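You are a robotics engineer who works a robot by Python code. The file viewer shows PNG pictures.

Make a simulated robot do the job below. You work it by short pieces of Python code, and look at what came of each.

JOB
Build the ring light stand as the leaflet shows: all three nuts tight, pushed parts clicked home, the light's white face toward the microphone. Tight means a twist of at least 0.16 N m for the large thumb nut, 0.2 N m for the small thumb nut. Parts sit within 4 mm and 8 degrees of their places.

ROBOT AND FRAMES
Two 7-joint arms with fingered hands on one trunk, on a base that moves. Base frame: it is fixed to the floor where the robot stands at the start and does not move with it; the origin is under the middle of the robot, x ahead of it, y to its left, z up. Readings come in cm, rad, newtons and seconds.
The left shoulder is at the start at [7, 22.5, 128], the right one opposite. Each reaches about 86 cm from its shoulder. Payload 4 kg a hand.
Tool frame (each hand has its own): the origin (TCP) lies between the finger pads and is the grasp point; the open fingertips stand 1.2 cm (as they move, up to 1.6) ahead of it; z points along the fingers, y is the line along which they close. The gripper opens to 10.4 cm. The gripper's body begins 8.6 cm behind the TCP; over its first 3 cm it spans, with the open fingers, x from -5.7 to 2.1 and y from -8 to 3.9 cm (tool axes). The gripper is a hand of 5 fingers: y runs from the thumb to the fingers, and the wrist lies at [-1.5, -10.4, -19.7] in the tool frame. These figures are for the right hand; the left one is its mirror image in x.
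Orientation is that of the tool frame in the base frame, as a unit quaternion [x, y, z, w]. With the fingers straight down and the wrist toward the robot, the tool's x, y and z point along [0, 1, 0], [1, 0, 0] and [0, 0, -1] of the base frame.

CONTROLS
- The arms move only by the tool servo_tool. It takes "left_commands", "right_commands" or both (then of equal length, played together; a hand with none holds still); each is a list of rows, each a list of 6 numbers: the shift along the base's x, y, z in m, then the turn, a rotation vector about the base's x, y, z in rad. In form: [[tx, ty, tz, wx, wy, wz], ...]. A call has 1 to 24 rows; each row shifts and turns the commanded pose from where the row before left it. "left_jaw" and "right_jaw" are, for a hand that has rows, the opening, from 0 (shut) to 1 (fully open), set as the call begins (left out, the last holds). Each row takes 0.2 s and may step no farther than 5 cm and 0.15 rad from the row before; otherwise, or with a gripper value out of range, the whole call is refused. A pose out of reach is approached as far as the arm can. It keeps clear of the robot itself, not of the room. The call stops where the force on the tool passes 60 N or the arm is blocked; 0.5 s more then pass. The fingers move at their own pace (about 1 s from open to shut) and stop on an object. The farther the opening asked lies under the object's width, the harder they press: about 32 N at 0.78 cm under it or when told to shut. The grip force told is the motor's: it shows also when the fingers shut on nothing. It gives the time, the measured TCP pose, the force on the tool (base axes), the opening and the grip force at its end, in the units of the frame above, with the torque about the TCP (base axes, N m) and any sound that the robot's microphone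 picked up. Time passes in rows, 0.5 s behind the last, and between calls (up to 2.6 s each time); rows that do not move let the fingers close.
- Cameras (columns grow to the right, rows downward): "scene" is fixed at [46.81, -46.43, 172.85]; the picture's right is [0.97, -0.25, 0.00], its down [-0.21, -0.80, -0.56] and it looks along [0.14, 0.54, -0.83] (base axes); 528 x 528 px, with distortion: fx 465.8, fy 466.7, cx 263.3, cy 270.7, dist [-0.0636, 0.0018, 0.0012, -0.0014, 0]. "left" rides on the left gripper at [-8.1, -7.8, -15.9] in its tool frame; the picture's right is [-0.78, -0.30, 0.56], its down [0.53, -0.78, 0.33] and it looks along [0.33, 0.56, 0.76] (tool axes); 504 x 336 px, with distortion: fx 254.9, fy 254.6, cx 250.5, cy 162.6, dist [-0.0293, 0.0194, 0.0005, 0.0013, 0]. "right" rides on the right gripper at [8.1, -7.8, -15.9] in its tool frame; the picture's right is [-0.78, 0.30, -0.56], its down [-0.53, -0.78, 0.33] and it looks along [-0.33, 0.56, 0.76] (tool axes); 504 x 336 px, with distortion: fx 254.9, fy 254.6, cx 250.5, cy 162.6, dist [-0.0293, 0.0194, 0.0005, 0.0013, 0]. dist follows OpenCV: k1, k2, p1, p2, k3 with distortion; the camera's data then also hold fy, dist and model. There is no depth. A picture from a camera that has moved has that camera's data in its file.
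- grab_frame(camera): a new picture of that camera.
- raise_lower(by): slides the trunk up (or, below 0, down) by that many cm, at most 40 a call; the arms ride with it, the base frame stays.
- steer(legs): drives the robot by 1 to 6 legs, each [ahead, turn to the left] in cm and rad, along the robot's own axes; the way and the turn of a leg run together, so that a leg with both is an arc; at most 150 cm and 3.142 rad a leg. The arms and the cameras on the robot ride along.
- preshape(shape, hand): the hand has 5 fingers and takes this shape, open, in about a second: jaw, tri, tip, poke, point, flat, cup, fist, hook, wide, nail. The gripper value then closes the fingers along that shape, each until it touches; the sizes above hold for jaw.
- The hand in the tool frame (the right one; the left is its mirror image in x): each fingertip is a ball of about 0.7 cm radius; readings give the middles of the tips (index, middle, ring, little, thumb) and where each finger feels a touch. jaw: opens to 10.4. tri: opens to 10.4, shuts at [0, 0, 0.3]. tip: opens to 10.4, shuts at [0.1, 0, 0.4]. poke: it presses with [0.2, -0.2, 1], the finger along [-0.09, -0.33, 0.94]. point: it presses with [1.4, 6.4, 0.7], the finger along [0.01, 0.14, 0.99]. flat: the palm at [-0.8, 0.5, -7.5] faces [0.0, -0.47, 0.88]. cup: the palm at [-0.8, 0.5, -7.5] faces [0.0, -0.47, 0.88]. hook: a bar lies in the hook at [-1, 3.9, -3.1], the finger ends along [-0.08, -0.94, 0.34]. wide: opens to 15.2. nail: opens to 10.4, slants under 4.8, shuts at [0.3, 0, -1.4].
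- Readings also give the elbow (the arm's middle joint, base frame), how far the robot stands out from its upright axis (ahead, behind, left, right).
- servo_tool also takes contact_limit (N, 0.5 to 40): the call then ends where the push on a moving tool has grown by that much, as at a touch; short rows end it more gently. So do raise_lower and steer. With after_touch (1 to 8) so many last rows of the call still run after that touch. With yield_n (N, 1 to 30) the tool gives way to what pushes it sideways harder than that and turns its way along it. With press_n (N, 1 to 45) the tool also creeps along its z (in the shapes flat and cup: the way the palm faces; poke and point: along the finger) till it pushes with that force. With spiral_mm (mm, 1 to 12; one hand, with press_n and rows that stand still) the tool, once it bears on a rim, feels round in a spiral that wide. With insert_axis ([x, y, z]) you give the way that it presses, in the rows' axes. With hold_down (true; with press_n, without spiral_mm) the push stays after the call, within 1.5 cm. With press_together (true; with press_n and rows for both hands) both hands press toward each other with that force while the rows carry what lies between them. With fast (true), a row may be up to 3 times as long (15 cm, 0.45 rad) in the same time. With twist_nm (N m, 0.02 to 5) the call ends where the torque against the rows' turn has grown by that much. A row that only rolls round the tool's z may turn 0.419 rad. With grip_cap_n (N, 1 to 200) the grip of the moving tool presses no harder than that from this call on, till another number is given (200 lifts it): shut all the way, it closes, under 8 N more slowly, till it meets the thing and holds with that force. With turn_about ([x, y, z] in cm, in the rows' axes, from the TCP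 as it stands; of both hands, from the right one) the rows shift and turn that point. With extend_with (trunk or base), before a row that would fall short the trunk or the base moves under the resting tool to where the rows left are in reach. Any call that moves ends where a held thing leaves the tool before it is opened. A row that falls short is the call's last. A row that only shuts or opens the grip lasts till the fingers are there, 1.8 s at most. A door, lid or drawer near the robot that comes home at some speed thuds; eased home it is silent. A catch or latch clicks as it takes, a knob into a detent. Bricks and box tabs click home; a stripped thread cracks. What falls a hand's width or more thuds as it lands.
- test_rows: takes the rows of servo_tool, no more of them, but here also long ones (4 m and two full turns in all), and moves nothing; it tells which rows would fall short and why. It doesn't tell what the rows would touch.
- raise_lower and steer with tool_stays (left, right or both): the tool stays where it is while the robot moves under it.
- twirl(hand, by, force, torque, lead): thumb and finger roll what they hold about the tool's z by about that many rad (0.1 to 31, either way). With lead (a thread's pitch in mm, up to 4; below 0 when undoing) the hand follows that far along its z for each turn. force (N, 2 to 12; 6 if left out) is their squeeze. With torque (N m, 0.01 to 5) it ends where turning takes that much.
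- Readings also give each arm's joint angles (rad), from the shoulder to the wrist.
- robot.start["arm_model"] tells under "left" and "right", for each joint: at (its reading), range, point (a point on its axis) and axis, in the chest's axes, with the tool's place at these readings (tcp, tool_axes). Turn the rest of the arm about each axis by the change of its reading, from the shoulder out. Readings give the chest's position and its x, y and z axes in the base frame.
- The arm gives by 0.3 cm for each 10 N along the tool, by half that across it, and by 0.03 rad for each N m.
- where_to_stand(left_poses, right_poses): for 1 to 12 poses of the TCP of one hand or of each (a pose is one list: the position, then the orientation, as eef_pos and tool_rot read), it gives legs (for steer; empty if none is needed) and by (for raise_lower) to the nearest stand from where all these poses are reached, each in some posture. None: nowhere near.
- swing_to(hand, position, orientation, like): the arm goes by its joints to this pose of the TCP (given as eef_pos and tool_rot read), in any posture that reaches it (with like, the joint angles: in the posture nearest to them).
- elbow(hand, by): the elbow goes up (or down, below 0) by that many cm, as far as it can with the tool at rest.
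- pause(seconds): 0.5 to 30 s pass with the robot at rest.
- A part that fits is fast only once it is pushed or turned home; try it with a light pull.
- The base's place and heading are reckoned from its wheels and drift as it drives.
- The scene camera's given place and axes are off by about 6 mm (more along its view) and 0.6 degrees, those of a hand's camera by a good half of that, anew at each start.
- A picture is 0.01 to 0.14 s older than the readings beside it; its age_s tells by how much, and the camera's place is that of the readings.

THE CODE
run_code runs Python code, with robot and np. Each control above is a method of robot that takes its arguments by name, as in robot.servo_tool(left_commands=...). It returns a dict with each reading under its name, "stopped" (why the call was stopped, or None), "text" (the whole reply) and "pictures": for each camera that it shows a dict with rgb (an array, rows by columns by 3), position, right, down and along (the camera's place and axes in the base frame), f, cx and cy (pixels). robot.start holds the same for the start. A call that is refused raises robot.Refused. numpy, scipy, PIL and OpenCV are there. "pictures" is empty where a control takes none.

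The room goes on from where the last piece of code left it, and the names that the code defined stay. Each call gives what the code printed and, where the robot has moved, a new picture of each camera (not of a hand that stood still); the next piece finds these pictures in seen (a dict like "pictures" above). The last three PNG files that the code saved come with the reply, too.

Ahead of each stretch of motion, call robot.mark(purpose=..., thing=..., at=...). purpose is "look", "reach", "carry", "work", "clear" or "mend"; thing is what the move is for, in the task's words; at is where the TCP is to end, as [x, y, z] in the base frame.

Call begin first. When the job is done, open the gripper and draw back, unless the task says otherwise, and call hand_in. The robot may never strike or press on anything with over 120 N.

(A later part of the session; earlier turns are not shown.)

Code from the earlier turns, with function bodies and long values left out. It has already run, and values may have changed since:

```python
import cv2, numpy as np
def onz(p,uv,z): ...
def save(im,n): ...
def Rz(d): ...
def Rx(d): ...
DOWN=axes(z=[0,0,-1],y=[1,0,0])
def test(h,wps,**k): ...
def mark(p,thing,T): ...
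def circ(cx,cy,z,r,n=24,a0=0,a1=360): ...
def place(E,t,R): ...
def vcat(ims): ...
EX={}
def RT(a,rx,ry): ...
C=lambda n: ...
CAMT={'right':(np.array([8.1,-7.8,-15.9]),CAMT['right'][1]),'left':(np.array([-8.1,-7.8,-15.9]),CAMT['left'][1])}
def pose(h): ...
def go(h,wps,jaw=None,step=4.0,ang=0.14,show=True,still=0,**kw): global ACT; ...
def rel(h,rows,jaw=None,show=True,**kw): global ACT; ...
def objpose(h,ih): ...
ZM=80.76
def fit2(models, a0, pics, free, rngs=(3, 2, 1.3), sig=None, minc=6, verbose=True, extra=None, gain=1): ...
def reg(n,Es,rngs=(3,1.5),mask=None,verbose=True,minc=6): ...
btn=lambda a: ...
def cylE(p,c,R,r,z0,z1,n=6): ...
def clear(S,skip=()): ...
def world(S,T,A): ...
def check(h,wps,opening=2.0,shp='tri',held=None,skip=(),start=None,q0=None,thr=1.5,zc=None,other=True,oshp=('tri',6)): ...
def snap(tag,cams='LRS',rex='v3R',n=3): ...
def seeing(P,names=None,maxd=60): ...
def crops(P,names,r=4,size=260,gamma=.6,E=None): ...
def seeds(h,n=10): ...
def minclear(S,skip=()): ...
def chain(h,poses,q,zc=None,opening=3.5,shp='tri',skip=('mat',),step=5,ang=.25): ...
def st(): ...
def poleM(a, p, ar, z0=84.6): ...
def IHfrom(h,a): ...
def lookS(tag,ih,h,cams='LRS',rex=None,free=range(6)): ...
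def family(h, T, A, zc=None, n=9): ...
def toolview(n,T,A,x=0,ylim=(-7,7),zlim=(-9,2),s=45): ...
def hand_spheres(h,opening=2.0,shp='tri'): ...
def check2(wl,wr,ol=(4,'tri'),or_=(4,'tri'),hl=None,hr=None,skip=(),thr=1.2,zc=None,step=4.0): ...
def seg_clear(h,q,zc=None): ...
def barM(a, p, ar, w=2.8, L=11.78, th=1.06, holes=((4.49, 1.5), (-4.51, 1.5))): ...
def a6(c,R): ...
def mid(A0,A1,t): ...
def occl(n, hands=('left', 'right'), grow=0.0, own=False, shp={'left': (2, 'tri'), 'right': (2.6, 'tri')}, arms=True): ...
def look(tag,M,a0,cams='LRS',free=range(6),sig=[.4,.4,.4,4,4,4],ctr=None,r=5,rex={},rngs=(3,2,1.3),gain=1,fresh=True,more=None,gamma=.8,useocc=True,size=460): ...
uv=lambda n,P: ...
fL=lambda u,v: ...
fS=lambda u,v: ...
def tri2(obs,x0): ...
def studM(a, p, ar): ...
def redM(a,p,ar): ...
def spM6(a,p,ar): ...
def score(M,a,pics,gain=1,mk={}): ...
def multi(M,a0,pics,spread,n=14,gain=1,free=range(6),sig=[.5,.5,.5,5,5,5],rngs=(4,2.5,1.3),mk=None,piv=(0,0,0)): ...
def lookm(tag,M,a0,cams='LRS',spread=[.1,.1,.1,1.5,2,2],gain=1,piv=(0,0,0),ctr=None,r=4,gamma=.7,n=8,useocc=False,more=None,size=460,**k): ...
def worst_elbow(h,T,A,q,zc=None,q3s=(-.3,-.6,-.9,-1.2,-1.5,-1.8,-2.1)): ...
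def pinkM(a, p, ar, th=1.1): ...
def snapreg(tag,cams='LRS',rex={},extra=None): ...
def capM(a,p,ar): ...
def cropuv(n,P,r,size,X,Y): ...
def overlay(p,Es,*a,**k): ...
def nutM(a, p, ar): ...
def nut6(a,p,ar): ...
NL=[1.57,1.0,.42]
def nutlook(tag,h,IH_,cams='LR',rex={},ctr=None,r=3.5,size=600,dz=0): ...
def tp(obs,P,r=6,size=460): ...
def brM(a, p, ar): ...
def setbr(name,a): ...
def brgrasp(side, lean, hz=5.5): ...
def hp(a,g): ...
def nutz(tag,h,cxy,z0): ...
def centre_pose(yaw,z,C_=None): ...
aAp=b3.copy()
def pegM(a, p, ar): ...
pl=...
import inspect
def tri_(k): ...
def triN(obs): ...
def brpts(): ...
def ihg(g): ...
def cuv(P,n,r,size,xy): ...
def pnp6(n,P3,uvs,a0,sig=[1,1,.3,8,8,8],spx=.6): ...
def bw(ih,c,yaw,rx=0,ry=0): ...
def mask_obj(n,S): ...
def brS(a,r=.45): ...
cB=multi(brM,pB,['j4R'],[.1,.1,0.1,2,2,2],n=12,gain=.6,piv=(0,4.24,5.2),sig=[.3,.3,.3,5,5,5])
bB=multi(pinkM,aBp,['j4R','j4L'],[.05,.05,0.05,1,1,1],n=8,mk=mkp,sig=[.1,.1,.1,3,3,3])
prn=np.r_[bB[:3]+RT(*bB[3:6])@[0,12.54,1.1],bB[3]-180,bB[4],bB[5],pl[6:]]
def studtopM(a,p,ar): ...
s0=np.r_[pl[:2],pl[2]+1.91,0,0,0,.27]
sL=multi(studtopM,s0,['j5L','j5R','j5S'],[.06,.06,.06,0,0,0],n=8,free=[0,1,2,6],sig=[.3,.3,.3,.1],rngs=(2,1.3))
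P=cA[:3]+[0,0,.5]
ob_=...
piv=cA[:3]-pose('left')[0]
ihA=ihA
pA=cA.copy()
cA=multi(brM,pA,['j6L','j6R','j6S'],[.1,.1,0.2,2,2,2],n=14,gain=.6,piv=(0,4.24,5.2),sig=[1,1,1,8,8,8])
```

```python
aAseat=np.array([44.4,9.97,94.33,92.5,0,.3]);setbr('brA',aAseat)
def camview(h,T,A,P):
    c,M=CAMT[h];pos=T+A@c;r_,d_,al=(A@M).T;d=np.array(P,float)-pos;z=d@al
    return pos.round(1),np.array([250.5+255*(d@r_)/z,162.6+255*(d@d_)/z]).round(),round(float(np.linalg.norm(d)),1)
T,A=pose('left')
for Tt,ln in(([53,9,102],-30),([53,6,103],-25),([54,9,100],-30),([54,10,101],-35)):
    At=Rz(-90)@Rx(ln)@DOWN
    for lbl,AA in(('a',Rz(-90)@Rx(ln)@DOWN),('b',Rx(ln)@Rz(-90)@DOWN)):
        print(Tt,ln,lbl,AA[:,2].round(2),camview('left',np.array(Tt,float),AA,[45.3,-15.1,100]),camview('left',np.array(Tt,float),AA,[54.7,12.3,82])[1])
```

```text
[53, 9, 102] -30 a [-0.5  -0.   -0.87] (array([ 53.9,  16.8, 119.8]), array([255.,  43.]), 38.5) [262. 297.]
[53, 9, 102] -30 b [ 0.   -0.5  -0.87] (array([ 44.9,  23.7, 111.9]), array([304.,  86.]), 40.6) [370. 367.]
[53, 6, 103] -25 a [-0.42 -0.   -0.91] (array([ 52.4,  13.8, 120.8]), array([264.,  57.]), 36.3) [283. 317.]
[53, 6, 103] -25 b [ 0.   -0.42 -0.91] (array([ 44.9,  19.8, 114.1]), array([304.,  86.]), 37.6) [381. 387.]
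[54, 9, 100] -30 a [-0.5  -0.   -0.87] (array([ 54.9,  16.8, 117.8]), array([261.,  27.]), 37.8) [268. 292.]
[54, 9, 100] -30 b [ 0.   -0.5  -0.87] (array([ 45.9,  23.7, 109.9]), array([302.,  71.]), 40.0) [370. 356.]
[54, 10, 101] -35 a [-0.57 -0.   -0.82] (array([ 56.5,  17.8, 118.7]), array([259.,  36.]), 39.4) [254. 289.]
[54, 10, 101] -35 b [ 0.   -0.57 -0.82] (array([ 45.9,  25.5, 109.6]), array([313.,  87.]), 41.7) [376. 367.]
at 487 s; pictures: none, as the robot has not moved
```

```python
T,A=pose('left');Ao=Rz(-90)@Rx(-25)@DOWN;To=np.array([53,5.5,103.])
wl=[(T+[0,0,3.6],A,1.5),(np.array([45,9,106.]),mid(A,Ao,.45)),(To,Ao)]
check('left',wl,2.6,'tri',skip=('pinkLT',),oshp=('tri',.3))
```

```text
left n 23 ik err 0.00 q [ 1.08  0.32 -1.15  0.97  1.81 -1.48 -0.92] margin 0.2 j 6 other arm 11.1 elbow [ 35.73  31.05 123.31]
    brAu 0.5 at 0 [0.0, -2.0, 0.3]
at 487 s; pictures: none, as the robot has not moved
```

```python
mark('clear','black bracket',To)
r=rel('left',[[0,0,0]],jaw=2.8/10.4,show=False)
r=go('left',wl)
snap('j7','LRS',rex=None,n=4);EX['j7R']=EX['j4R'];EX['j7L']=EX['j6L'].copy()
reg('j7L',[pinkM(bB,C('j7L'),bB)]+st(),rngs=(3,1.5,1.2),mask=mask_obj('j7L',np.vstack([brS(cB,.6),brS(aAseat,.6)])))
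cB2=multi(brM,cB,['j7R','j7L'],[.1,.1,0.1,2,2,2],n=12,gain=.6,piv=(0,4.24,5.2),sig=[.5,.5,.5,5,5,5])
cA2=multi(brM,aAseat,['j7R','j7S'],[.1,.1,0.1,2,2,2],n=6,gain=.6)
save(crops(cB2[:3]+[-1,0,0],['j7R','j7L'],r=5,size=600,gamma=.6,E=lambda p:[brM(cB2,p,cB2),pegM(prn,p,prn),pinkM(bB,p,bB)]),'a.png')
```

```text
t 492.3 stopped: None | chest z 137.53
  left [ 53.     5.5  103.02] y [ 0. -1.  0.] z [-0.42 -0.   -0.91] F [ 0.   0.  -0.7] M [ 0.01 -0.03  0.02] w 2.9 g 0.1 
    q [ 1.1   0.34 -1.19  0.98  1.85 -1.46 -0.92]
  > right_touch: [[0.82, 0.0, 0.46], [-0.94, 0.11, 0.37], -, -, [0.08, -0.52, 0.27]]
  > left joints allow a turn about the tool's z of: [0.524, -3.316]
reg j7L [ 0.07  0.1  -0.11 -0.13  0.11 -0.04] 156 0.22
65.5 [ 45.07 -15.46 101.69  90.12   1.82  -0.71]
65.3 [ 45.09 -15.47 101.66  91.58   0.63  -1.24]
65.0 [ 45.09 -15.46 101.7   90.14   1.84  -0.83]
64.9 [ 45.08 -15.46 101.69  90.15   1.82  -0.72]
105.7 [44.19 10.   94.17 94.51 -1.67 -0.13]
104.4 [44.18 10.01 94.17 94.92 -1.31 -0.02]
104.0 [44.19 10.   94.17 94.7  -1.67 -0.1 ]
103.5 [44.19 10.   94.17 94.64 -1.64 -0.11]
at 492 s; pictures: scene, left, a.png
```

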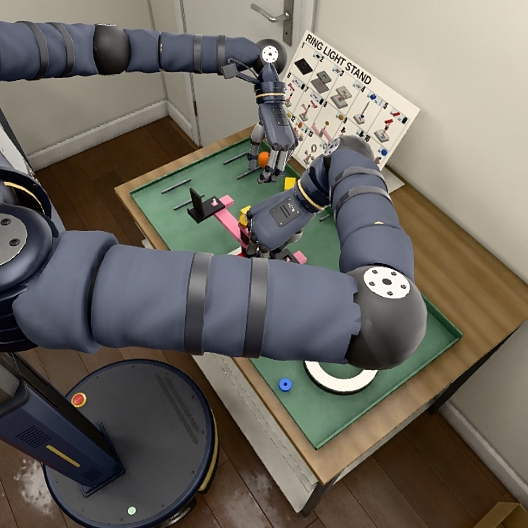

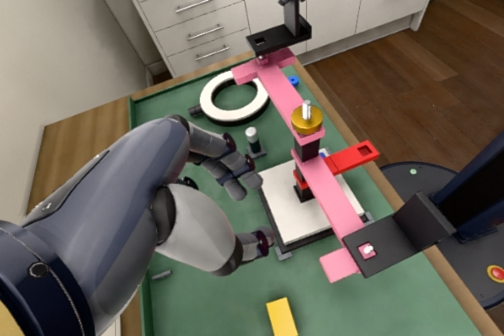

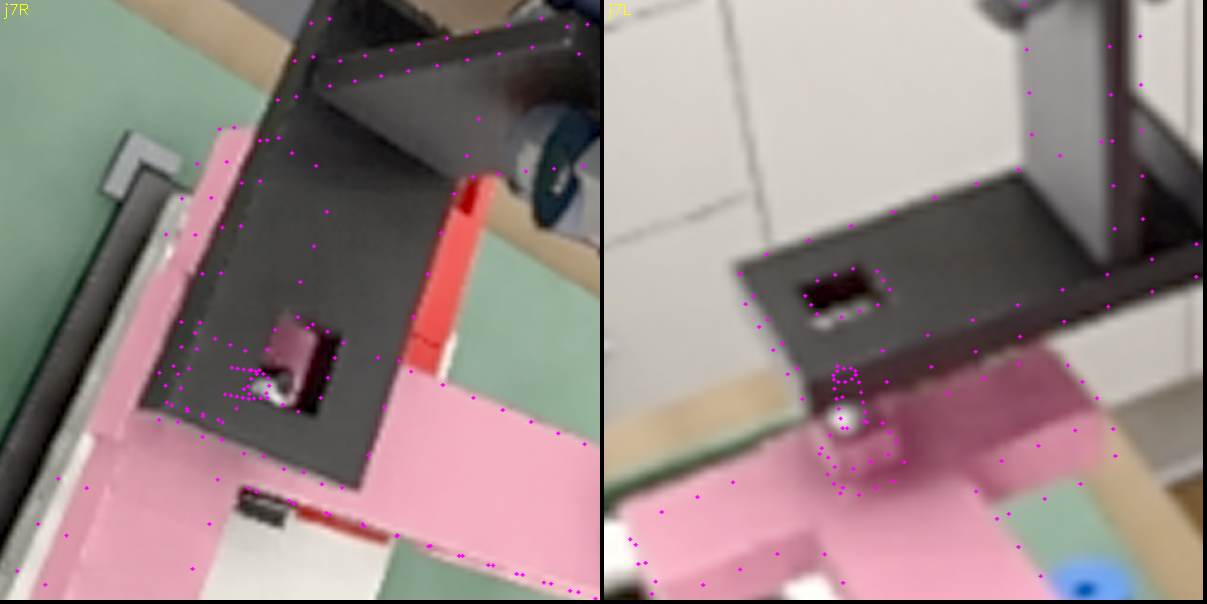

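```python
EX['j7L']=np.zeros(6)
reg('j7L',st(),rngs=(3,1.5,1.2),mask=mask_obj('j7L',np.vstack([brS(cB,.6),brS(aAseat,.6)])))
mkp={n:mask_obj(n,np.vstack([brS(cA2,.5),brS(cB2,.5)])) for n in('j7L','j7R')}
bB2=multi(pinkM,bB+[0,.2,0,0,-1,0],['j7R','j7L'],[.1,.1,0.05,1,1,1],n=10,mk=mkp,sig=[.3,.3,.2,3,3,3])
bA2=multi(pinkM,aAp+[0,.15,0,0,-1,0],['j7R','j7L','j7S'],[.1,.1,0.05,1,1,1],n=8,mk=mkp,sig=[.3,.3,.2,3,3,3])
prn=np.r_[bB2[:3]+RT(*bB2[3:6])@[0,12.54,1.1],bB2[3]-180,bB2[4],bB2[5],pl[6:]];print(prn)
cB2=multi(brM,cB2,['j7R','j7L'],[.1,.1,0.1,2,2,2],n=12,gain=.6,piv=(0,4.24,5.2),sig=[.5,.5,.5,5,5,5])
save(crops(cB2[:3]+[-1,0,-1],['j7R','j7L'],r=4.5,size=680,gamma=.6,E=lambda p:[brM(cB2,p,cB2),pegM(prn,p,prn),pinkM(bB2,p,bB2)]),'a.png')
save(overlay(C('j7L'),[pinkM(bB2,C('j7L'),bB2),pinkM(bA2,C('j7L'),bA2)]+st(),3,box=(170,10,470,336)),'b.png')
```

```text
reg j7L [-0.02  0.07  0.   -0.06 -0.02 -0.05] 98 0.16
78.0 [ 44.74  -2.53  98.58 182.77   0.79   0.52]
77.8 [ 44.75  -2.53  98.58 182.78   0.76   0.61]
77.7 [ 44.75  -2.54  98.59 182.8    0.86   0.4 ]
77.4 [ 44.75  -2.54  98.57 182.84   0.77   0.37]
110.9 [44.74 -2.53 93.14  2.34 -1.18  0.58]
110.9 [44.74 -2.53 93.15  2.33 -1.23  0.51]
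110.9 [44.74 -2.53 93.15  2.35 -1.19  0.67]
110.9 [44.74 -2.53 93.15  2.32 -1.22  0.55]
[ 45.36 -15.07  99.5    2.77   0.79   0.52   1.17   0.54   0.22   1.91]
70.1 [ 45.07 -15.48 101.69  91.68   0.69  -0.89]
70.0 [ 45.07 -15.47 101.72  90.39   1.69  -0.62]
70.0 [ 45.07 -15.47 101.71  90.42   1.72  -0.55]
69.9 [ 45.08 -15.49 101.69  91.61   0.65  -1.  ]
at 492 s; pictures: a.png, b.png
```

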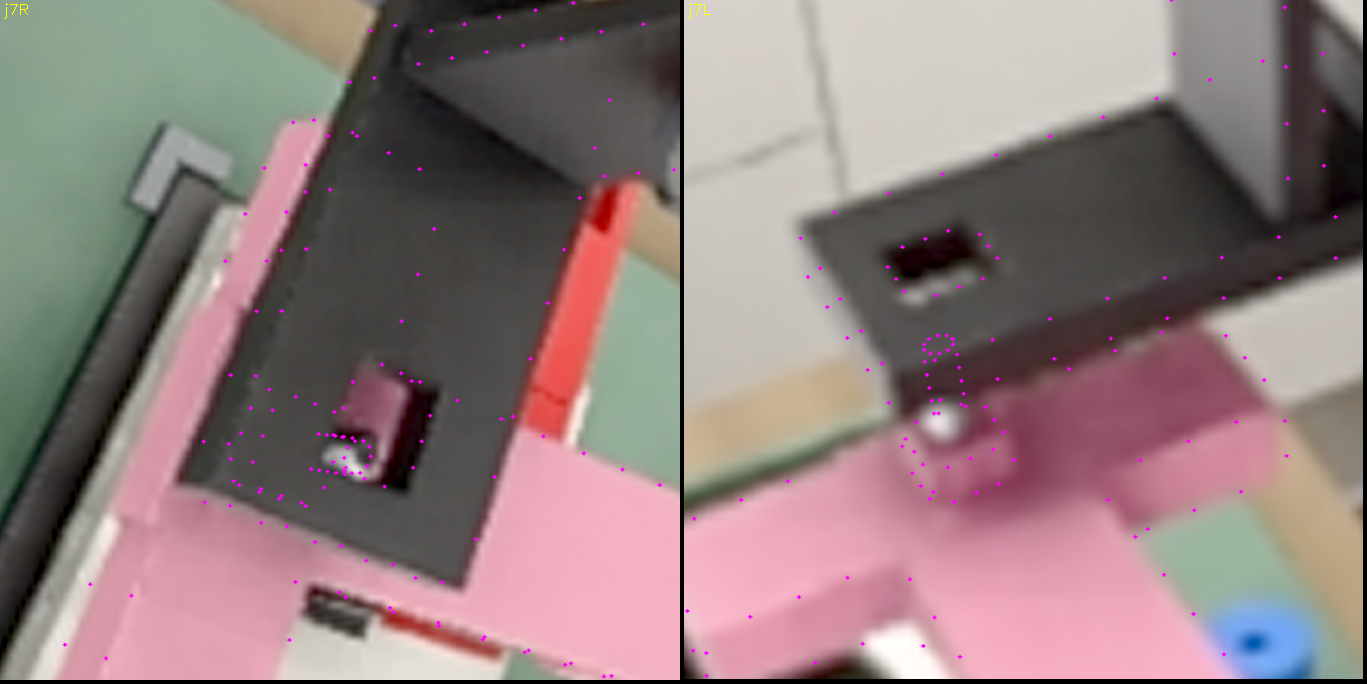

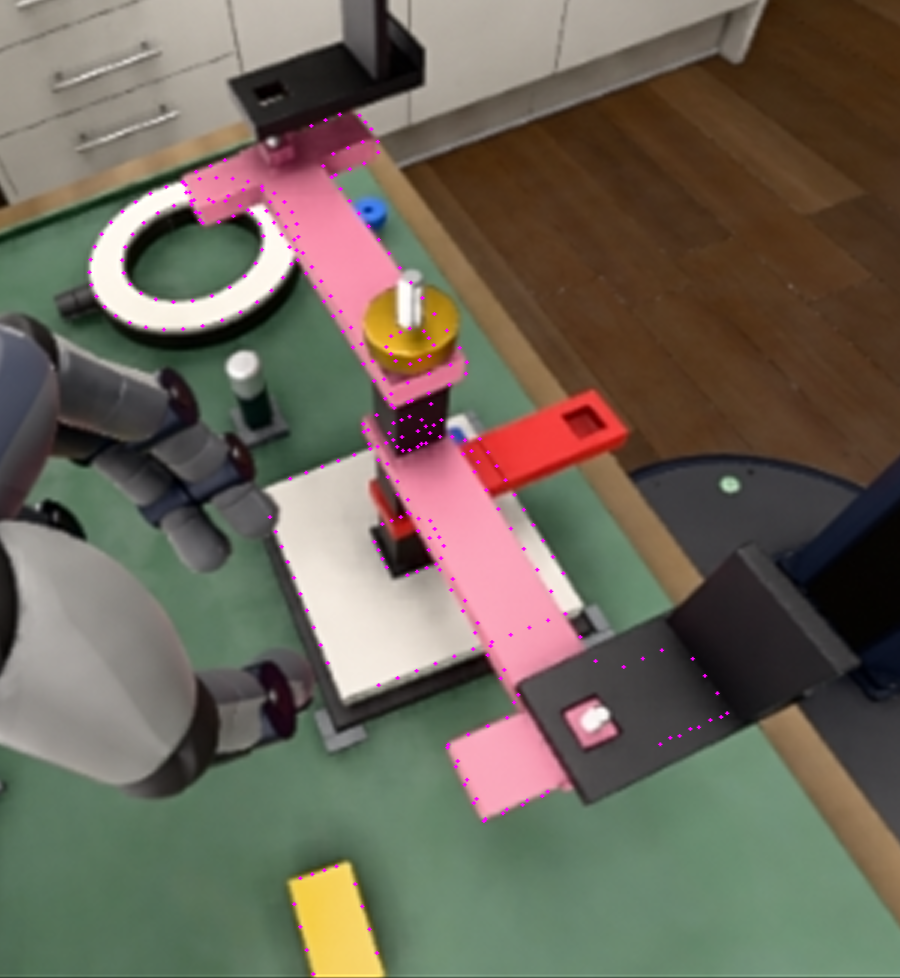

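```python
cB3=np.array([45.07,-15.47,101.7,91.0,1.2,-.75]);ihB=IHfrom('right',cB3)
w1=bw(ihB,[45.43,-15.07,101.65],92.7,1.0,0.3);w2=bw(ihB,[45.43,-15.07,100.28],92.7,1.0,.3)
mark('carry','black bracket onto the right peg',w2[0])
r=go('right',[(w1[0],w1[1],.3),(w2[0],w2[1],.5)],contact_limit=3)
snap('j8','LR',rex=None,n=4);EX['j8L']=EX['j7L'];EX['j8R']=EX['j7R'].copy()
pB=a6(*objpose('right',ihB));print(pB)
reg('j8R',[pinkM(bB2,C('j8R'),bB2)]+st(),rngs=(3,1.5,1.2),mask=mask_obj('j8R',brS(pB,.6)))
cB=multi(brM,pB,['j8R','j8L'],[.1,.1,0.1,2,2,2],n=12,gain=.6,piv=(0,4.24,5.2),sig=[.5,.5,.5,5,5,5])
sR=multi(studtopM,np.r_[45.43,-15.07,101.35,0,0,0,.27],['j8L','j8R'],[.06,.06,.08,0,0,0],n=8,free=[0,1,2],sig=[.3,.3,.3],rngs=(2,1.3))
save(crops(cB[:3]+[-1,0,0],['j8R','j8L'],r=4.5,size=680,gamma=.6,E=lambda p:[brM(cB,p,cB),studtopM(sR,p,sR),pinkM(bB2,p,bB2)]),'a.png')
PP=cB[:3]+[0,0,.5];save(crops(PP,['j8R','j8L'],r=1.6,size=680,gamma=.8),'b.png')
```

```text
t 493.8 stopped: None | chest z 137.53
  right [ 41.12 -15.09 105.67] y [-1.    0.    0.06] z [-0.05  0.26 -0.96] F [ 0.56 -0.2  -0.4 ] M [-0.02 -0.06 -0.04] w 0.02 g 9.7 
    q [ 1.44  0.68 -1.78  1.6   2.15 -1.56 -2.39]
  > right_touch: [[0.82, -0.04, 0.39], [-0.97, 0.07, 0.39], -, -, [0.03, -0.52, 0.37]]
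  > right joints allow a turn about the tool's z of: [2.094, -1.047]
[ 45.46 -15.09 100.3   92.7    0.91   0.3 ]
reg j8R [-0.08 -0.13 -0.03 -0.23 -0.03 -0.05] 55 0.22
77.6 [ 45.54 -15.21 100.37  92.22   0.51   0.27]
76.8 [ 45.54 -15.21 100.37  92.22   0.51   0.29]
76.7 [ 45.54 -15.21 100.37  92.21   0.5    0.3 ]
76.7 [ 45.54 -15.22 100.37  92.22   0.49   0.29]
24.6 [ 45.42 -15.08 101.42   0.     0.     0.  ]
24.6 [ 45.42 -15.08 101.43   0.     0.     0.  ]
24.6 [ 45.41 -15.09 101.42   0.     0.     0.  ]
24.6 [ 45.42 -15.08 101.43   0.     0.     0.  ]
at 494 s; pictures: scene, right, a.png, b.png
```

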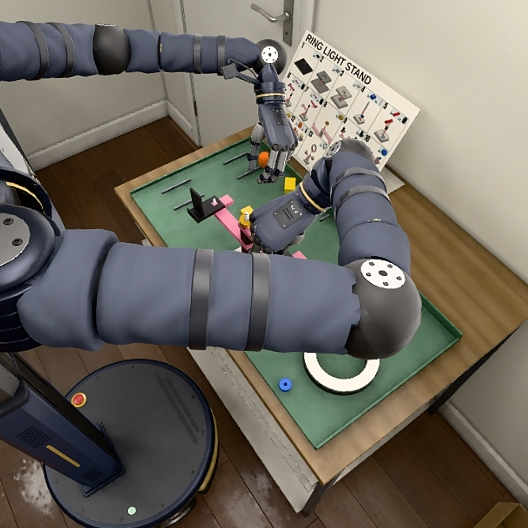

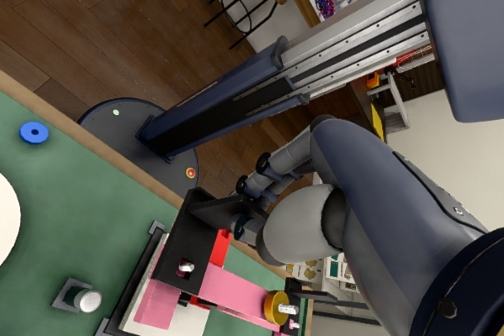

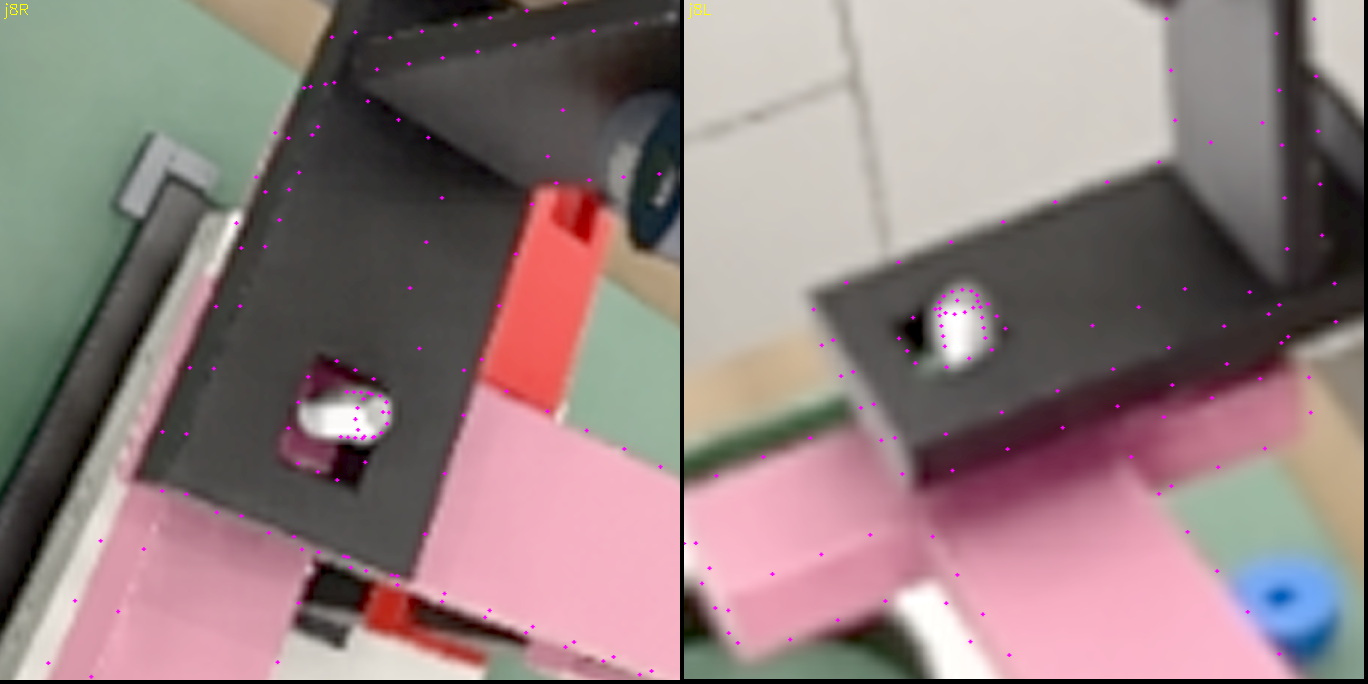

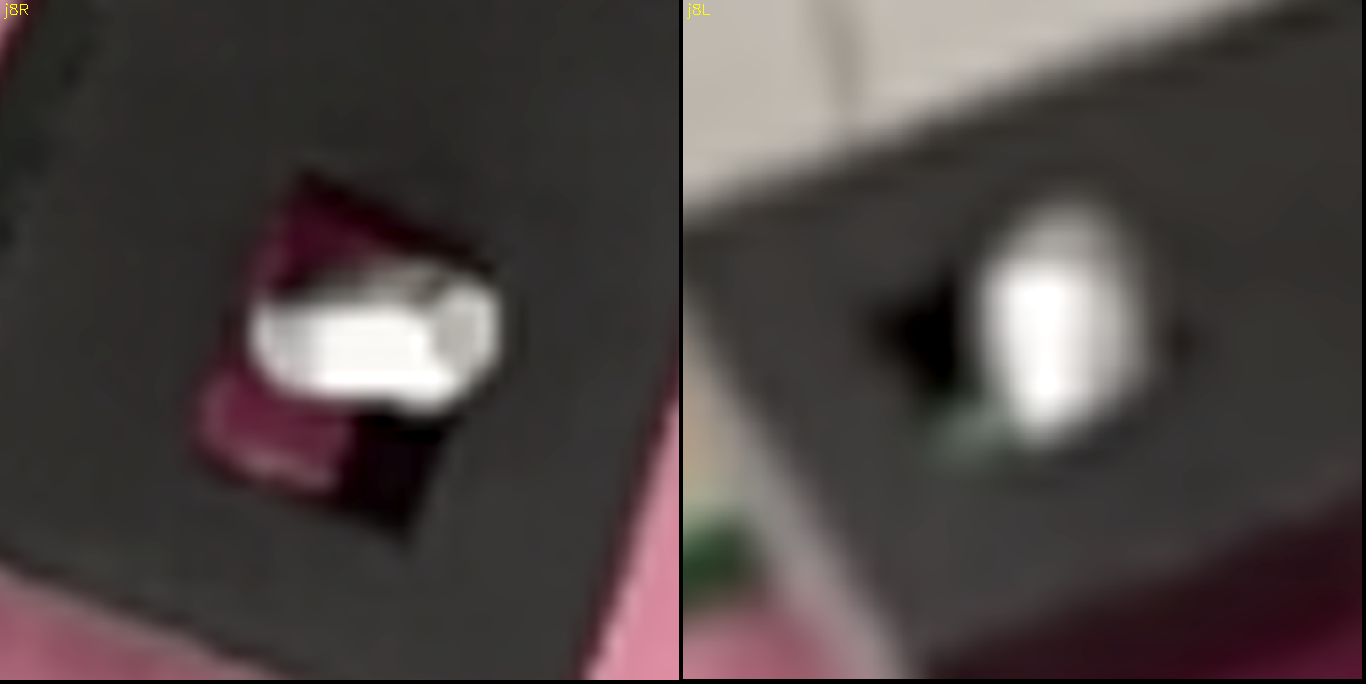

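```python
mark('carry','black bracket onto the right peg',pose('right')[0]+[-.12,.13,-1.05])
piv=cB[:3]-pose('right')[0]
r=rel('right',[[-.06,.065,0,0.004,0,.004],[-.06,.065,0,0.004,0,.004],[0,0,0]]+[[0,0,-.15]]*7,turn_about=piv,contact_limit=2.5)
snap('j9','LR',rex=None,n=4);EX['j9L']=EX['j7L'];EX['j9R']=EX['j8R'].copy()
pB=cB.copy();pB[:3]=[45.42,-15.08,99.45]
reg('j9R',st()+[pinkM(bB2,C('j9R'),bB2)],rngs=(3,1.5,1.2),mask=mask_obj('j9R',brS(pB,.6)))
cB=multi(brM,pB,['j9R','j9L'],[.1,.1,0.2,2,2,2],n=12,gain=.6,piv=(0,4.24,5.2),sig=[.5,.5,.5,5,5,5])
save(crops(cB[:3]+[-1,0,0],['j9R','j9L'],r=4.5,size=680,gamma=.6,E=lambda p:[brM(cB,p,cB),pinkM(bB2,p,bB2)]),'a.png')
```

```text
t 496.2 stopped: None | chest z 137.53
  right [ 41.06 -15.02 104.62] y [-1.   -0.01  0.06] z [-0.06  0.27 -0.96] F [-0.88  0.21  1.1 ] M [ 0.04  0.05 -0.01] w 0.01 g 10.0 
    q [ 1.42  0.67 -1.78  1.58  2.14 -1.55 -2.41]
  > right_touch: [[0.88, 0.11, 0.41], [-0.98, 0.1, 0.42], -, -, [0.09, -0.46, 0.3]]
  > right joints allow a turn about the tool's z of: [2.094, -1.047]
reg j9R [-0.13 -0.06 -0.05 -0.2  -0.05  0.  ] 50 0.24
87.8 [ 45.42 -15.06  99.3   91.33   1.52   0.38]
87.7 [ 45.41 -15.07  99.29  91.46   1.31   0.44]
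85.4 [ 45.42 -15.05  99.31  91.45   1.65   0.49]
85.4 [ 45.42 -15.04  99.31  91.45   1.87   0.43]
at 496 s; pictures: scene, right, a.png
```

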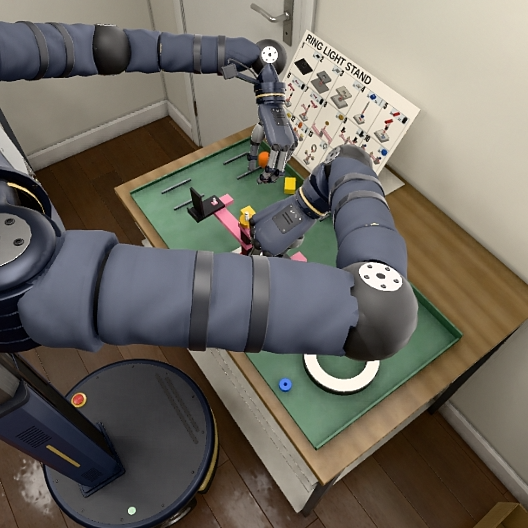

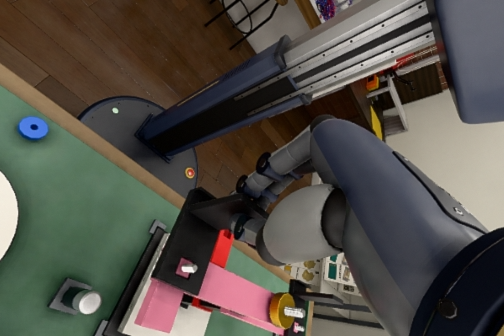

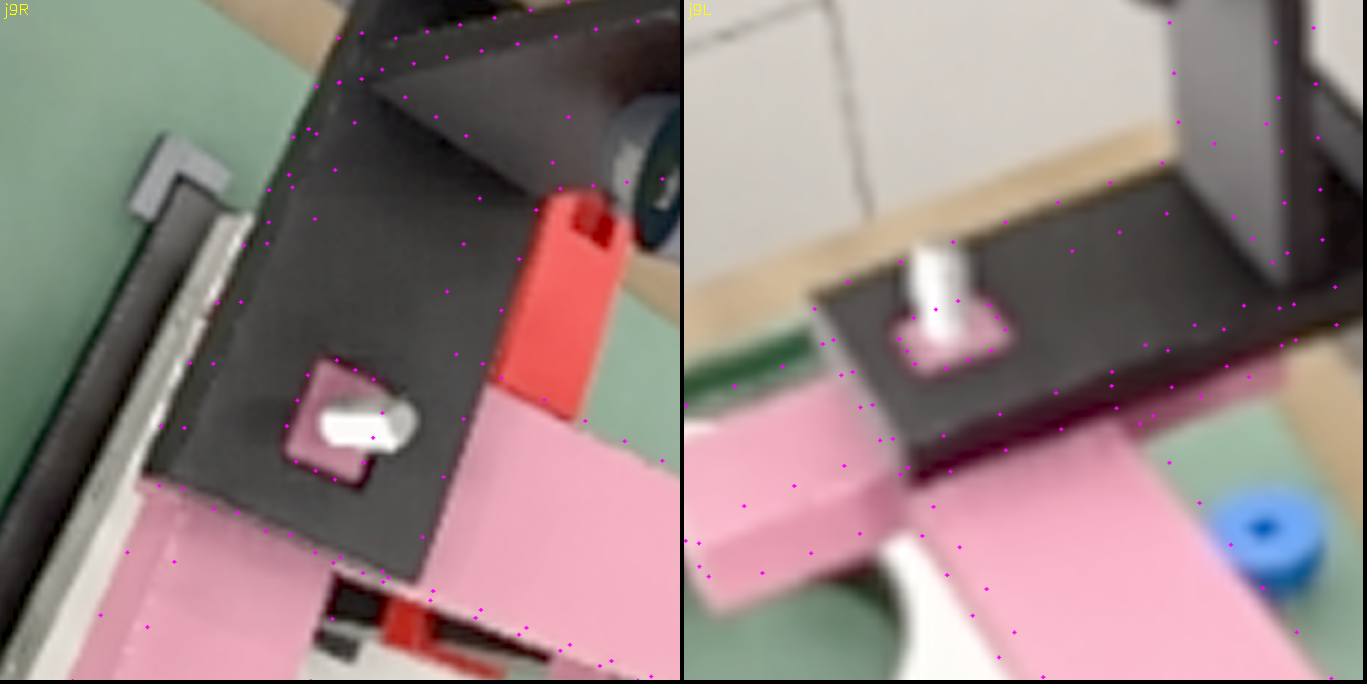

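```python
aBseat=np.array([45.42,-15.07,99.2,92,0,0]);setbr('brB',aBseat);aAseat=np.array([44.3,10,94.28,93.5,0,0]);setbr('brA',aAseat)
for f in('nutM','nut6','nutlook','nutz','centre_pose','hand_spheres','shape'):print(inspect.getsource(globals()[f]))
print(NL)
print(seeing([36,-29,82],maxd=45));print(seeing([55.6,-18.05,82],maxd=35))
```

```text
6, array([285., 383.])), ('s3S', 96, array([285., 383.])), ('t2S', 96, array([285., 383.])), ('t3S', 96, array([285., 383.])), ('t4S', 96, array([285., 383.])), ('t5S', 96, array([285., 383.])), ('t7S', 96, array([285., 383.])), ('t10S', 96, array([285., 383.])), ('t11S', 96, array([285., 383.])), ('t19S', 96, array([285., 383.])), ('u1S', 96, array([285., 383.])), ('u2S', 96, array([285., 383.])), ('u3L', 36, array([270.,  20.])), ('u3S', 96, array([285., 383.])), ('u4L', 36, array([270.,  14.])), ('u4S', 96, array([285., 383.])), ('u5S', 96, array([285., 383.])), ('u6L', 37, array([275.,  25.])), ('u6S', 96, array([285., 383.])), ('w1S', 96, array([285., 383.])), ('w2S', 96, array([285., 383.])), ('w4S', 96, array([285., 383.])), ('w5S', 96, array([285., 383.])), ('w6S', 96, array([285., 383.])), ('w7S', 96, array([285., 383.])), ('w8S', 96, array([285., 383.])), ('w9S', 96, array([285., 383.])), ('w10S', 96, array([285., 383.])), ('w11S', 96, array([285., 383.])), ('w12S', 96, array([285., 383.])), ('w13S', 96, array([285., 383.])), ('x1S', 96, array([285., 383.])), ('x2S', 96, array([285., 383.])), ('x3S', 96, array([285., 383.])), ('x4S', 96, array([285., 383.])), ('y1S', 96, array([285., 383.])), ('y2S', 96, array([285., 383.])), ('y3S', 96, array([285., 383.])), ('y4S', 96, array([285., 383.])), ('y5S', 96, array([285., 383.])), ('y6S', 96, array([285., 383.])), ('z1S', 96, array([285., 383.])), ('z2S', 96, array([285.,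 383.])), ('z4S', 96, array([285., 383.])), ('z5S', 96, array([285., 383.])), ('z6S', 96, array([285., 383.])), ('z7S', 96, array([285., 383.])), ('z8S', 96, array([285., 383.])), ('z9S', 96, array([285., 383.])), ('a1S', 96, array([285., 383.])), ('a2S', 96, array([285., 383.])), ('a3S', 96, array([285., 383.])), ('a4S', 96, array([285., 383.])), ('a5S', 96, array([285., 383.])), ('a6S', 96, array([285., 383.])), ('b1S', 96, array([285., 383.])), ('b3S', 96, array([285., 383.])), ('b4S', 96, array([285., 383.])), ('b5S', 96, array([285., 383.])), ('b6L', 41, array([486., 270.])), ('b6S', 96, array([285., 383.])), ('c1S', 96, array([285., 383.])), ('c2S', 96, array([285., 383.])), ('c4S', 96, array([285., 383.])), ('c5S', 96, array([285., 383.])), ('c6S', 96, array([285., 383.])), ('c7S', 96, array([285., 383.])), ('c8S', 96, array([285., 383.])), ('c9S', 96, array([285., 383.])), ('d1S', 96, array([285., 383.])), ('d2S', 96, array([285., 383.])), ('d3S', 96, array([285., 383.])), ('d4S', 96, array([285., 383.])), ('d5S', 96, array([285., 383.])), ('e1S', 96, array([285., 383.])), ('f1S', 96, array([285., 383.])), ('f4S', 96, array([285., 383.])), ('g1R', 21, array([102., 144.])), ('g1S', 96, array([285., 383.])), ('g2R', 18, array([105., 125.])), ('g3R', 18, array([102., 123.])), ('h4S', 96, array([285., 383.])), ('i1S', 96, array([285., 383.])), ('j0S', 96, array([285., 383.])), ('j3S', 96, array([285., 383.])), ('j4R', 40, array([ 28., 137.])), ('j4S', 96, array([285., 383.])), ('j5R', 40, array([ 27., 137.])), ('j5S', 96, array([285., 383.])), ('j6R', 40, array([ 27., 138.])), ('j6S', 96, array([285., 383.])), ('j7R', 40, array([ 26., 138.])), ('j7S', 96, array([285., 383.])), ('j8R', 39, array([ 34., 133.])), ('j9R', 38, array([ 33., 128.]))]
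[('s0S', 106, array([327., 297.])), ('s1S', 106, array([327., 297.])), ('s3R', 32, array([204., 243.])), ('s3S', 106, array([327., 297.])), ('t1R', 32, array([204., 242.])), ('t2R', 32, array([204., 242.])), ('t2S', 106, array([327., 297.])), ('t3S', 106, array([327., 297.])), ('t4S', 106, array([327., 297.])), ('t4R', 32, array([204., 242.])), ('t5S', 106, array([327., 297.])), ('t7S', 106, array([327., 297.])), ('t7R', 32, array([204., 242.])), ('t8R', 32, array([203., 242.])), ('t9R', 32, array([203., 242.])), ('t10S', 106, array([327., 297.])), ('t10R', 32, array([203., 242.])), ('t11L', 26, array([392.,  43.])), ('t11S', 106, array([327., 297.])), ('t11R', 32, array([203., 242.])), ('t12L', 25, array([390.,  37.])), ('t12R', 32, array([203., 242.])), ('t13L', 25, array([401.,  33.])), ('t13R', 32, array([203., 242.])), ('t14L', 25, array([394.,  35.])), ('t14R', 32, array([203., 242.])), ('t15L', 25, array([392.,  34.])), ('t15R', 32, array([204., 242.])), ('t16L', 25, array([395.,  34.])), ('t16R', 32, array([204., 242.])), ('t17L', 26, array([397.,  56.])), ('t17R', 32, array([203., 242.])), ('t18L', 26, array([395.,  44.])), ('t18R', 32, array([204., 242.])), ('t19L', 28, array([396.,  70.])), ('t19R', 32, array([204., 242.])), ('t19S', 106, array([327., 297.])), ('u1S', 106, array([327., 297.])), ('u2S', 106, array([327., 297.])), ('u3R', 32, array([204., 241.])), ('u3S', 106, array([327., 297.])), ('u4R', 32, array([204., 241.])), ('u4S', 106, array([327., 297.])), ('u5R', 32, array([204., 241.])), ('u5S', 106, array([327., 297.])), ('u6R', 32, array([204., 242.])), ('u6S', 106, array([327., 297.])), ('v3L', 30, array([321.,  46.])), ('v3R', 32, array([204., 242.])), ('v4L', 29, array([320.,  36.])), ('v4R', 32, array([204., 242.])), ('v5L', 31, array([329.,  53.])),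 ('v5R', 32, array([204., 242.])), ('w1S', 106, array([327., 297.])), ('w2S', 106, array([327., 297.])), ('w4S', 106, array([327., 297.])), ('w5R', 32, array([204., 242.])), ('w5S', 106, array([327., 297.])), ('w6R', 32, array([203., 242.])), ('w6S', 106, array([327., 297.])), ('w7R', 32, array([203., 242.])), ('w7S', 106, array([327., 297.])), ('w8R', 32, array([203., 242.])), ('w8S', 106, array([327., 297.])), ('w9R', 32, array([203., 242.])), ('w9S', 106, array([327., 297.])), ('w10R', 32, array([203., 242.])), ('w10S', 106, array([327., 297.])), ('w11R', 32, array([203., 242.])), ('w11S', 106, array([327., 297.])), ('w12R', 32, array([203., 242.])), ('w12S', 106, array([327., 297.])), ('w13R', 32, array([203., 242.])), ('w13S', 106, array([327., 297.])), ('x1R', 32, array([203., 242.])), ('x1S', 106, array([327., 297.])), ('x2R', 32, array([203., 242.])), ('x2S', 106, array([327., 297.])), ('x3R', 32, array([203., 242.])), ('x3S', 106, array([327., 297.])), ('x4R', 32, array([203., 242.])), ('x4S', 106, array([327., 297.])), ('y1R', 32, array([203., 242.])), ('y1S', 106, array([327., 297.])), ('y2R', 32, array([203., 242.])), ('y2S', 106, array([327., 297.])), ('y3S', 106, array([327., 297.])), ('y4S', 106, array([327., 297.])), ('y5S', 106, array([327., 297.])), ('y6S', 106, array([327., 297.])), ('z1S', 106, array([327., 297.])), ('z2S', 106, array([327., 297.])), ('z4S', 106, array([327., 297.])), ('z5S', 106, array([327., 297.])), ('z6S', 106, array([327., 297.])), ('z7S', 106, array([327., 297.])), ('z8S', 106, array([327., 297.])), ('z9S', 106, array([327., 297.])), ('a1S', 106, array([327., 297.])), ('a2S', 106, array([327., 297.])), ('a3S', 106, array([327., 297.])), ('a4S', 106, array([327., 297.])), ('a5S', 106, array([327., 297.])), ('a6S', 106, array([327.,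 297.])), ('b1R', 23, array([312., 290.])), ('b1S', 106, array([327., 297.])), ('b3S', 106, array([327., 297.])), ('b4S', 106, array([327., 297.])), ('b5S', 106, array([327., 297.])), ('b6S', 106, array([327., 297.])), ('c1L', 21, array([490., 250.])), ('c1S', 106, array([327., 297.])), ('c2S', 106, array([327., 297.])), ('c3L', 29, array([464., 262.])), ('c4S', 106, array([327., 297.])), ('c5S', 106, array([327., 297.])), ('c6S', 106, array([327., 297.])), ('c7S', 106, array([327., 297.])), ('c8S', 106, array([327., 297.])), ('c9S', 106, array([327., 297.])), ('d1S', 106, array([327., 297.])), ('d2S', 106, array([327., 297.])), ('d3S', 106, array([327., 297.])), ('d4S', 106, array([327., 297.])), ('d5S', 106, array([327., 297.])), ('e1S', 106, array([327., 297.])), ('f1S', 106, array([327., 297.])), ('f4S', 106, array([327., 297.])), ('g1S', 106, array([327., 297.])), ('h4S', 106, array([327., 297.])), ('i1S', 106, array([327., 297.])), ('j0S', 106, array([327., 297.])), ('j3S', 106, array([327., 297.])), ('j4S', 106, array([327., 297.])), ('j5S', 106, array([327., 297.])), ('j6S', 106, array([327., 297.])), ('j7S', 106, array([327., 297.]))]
at 496 s; pictures: none, as the robot has not moved
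```

```python
print(NL)
nB=np.r_[36,-29,ZM,0,0,0,1.25,1.2,.3]
picsB=['g1R','g2R','j9R','j7L','j7S']
nB=fit2(nutM,nB,picsB,[0,1,6,7],rngs=(4,2.5,1.3));
nA=fit2(nutM,np.r_[55.6,-18.05,nB[2:]],['t11L','t11R','t19L','u6R','j3L','t19S'],[0,1,6,7],rngs=(4,2.5,1.3))
save(vcat([crops(nB[:3]+[0,0,.6],picsB,r=2.2,size=270,E=lambda p:[nutM(nB,p,nB)]),crops(nA[:3]+[0,0,.6],['t11L','t11R','t19L','u6R','j3L'],r=2.2,size=270,E=lambda p:[nutM(nA,p,nA)])]),'a.png')
```

```text
[1.57, 1.0, 0.42]
fit [ 35.89 -29.07  80.76   0.     0.     0.     1.23   1.26   0.3 ] n [43, 22, 45, 39, 46] med [0.26, 0.65, 0.32, 0.31, 0.16]
fit [ 55.6  -18.12  80.76   0.     0.     0.     1.24   1.33   0.3 ] n [41, 45, 45, 47, 43, 34] med [0.18, 0.14, 0.2, 0.15, 0.39, 0.26]
at 496 s; pictures: a.png
```

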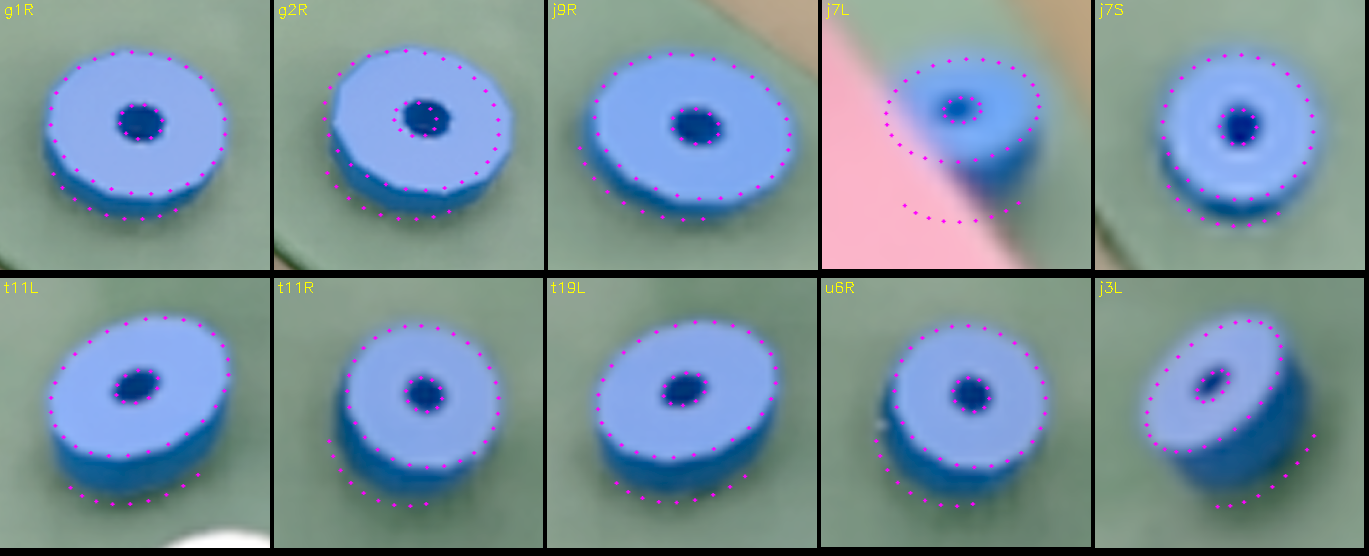

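```python
nA=fit2(nutM,nA+[0,0,.25,0,0,0,0,-.25,0],['t11L','t11R','t19L','u6R','j3L','c1L'],[0,1,2,6,7,8],rngs=(2.5,1.3))
nB=fit2(nutM,np.r_[nB[:2],nA[2:]],['g1R','j9R','j7S'],[0,1],rngs=(2.5,1.3))
save(crops(nA[:3]+[0,0,.6],['t11L','t19L','j3L','c1L','v3L','j0L'],r=2.2,size=400,E=lambda p:[nutM(nA,p,nA)]),'a.png')
for nm,C_,z in(('R',[45.42,-15.07],99.75+1.1),('L',[44.3,10],94.8+1.1)):
    out=[]
    for yaw in range(-30,200,10):
        T,A=centre_pose(yaw,z,C_);S=world(hand_spheres('right',3.0,'tip'),T,A)
        c=clear(S,('studL','studR','brA','brB','pinkLT','pinkRT','pinkL','pinkR'));k=min(c,key=lambda k:c[k][0]);out.append((yaw,k,round(c[k][0],1)))
    print(nm,out)
```

```text
fit [ 55.6  -18.11  81.08   0.     0.     0.     1.25   1.     0.32] n [47, 47, 46, 47, 47, 27] med [0.11, 0.09, 0.19, 0.11, 0.41, 0.28]
fit [ 35.85 -29.09  81.08   0.     0.     0.     1.25   1.     0.32] n [47, 43, 44] med [0.23, 0.61, 0.19]
R [(-30, 'brBu', -0.1), (-20, 'brBu', -0.5), (-10, 'brBu', -0.7), (0, 'brBu', -0.8), (10, 'brBu', -0.8), (20, 'brBu', -0.7), (30, 'brBu', -0.5), (40, 'brBu', -0.1), (50, 'brBu', 0.5), (60, 'brBu', 1.1), (70, 'brBu', 1.8), (80, 'brBu', 2.4), (90, 'brBu', 2.8), (100, 'brBu', 2.9), (110, 'brBu', 2.3), (120, 'brBu', 1.7), (130, 'brBu', 1.1), (140, 'brBu', 0.4), (150, 'brBu', -0.2), (160, 'brBu', -0.5), (170, 'brBu', -0.7), (180, 'brBu', -0.7), (190, 'brBu', -0.7)]
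L [(-30, 'brAu', 0.0), (-20, 'brAu', -0.4), (-10, 'brAu', -0.7), (0, 'brAu', -0.8), (10, 'brAu', -0.8), (20, 'brAu', -0.7), (30, 'brAu', -0.5), (40, 'brAu', -0.2), (50, 'brAu', 0.4), (60, 'brAu', 1.0), (70, 'brAu', 1.7), (80, 'brAu', 2.3), (90, 'brAu', 2.7), (100, 'brAu', 2.9), (110, 'brAu', 2.4), (120, 'brAu', 1.8), (130, 'brAu', 1.2), (140, 'brAu', 0.5), (150, 'brAu', -0.1), (160, 'brAu', -0.4), (170, 'brAu', -0.6), (180, 'brAu', -0.7), (190, 'brAu', -0.7)]
at 496 s; pictures: a.png
```

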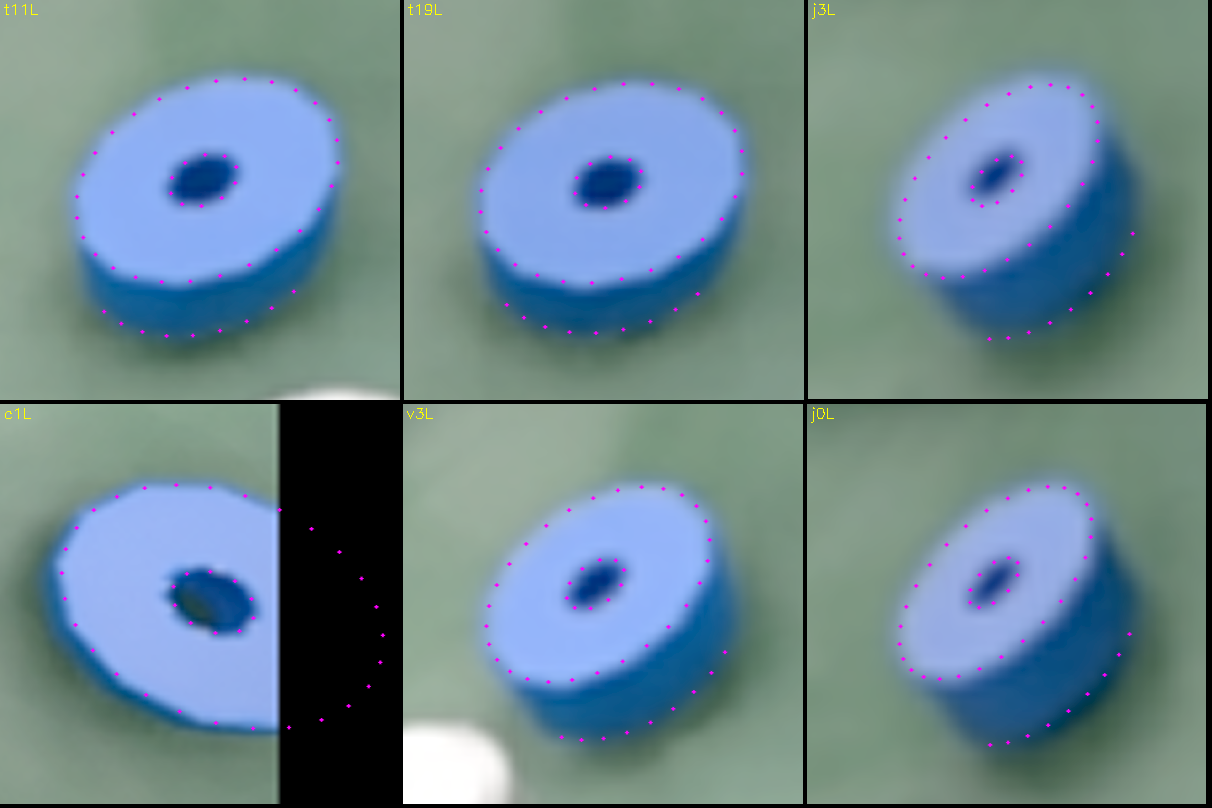

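```python
NS=[1.25,1.0,.32]
def nutS(a,p,ar):return nutM(np.r_[a[:6],NS],p,np.r_[ar[:6],NS])
T,A=pose('right');Tn,An=centre_pose(100,87.0,nB[:2])
wr=[(T+[0,0,3.8],A,1.5),(np.array([39,-23,108.5]),mid(A,An,.35)),(np.array([36.2,-28.5,97]),mid(A,An,.85)),(Tn,An)]
q=check('right',wr,2.8,'tri',skip=('pinkRT',),oshp=('tri',2.8))
check('right',[centre_pose(100,82.0,nB[:2])],4.0,'tip',start=(Tn,An),q0=q,skip=('nutB',));print(clear(world(hand_spheres('right',10.4,'tip'),Tn,An)).items().__len__(),minclear(world(hand_spheres('right',10.4,'tip'),Tn,An),()))
test('right',wr);
```

```text
right n 22 ik err 0.00 q [ 1.08  1.1  -1.94  1.61  2.2  -0.69 -1.8 ] margin 0.42 j 6 other arm 17.6 elbow [ 21.34 -51.19 129.09]
    brBu 0.9 at 0 [-0.0, -2.1, 0.3]
right n 3 ik err 0.00 q [ 0.95  1.01 -1.9   1.44  2.28 -0.66 -1.94] margin 0.58 j 5 other arm 29.7 elbow [ 22.46 -49.4  125.79]
    mat 0.1 at 2 [0.1, 2.6, 0.4]
59 (5.1, 'mat')
every row is in reach
right fingertips at the last pose, as now bent (base frame): [[59.7, -14.9, 86.4], [61.2, -14.1, 86.5], [63.1, -14.2, 93.5], [64.1, -13.6, 93.9], [61.2, -15.9, 86.6]]
at 496 s; pictures: scene
```

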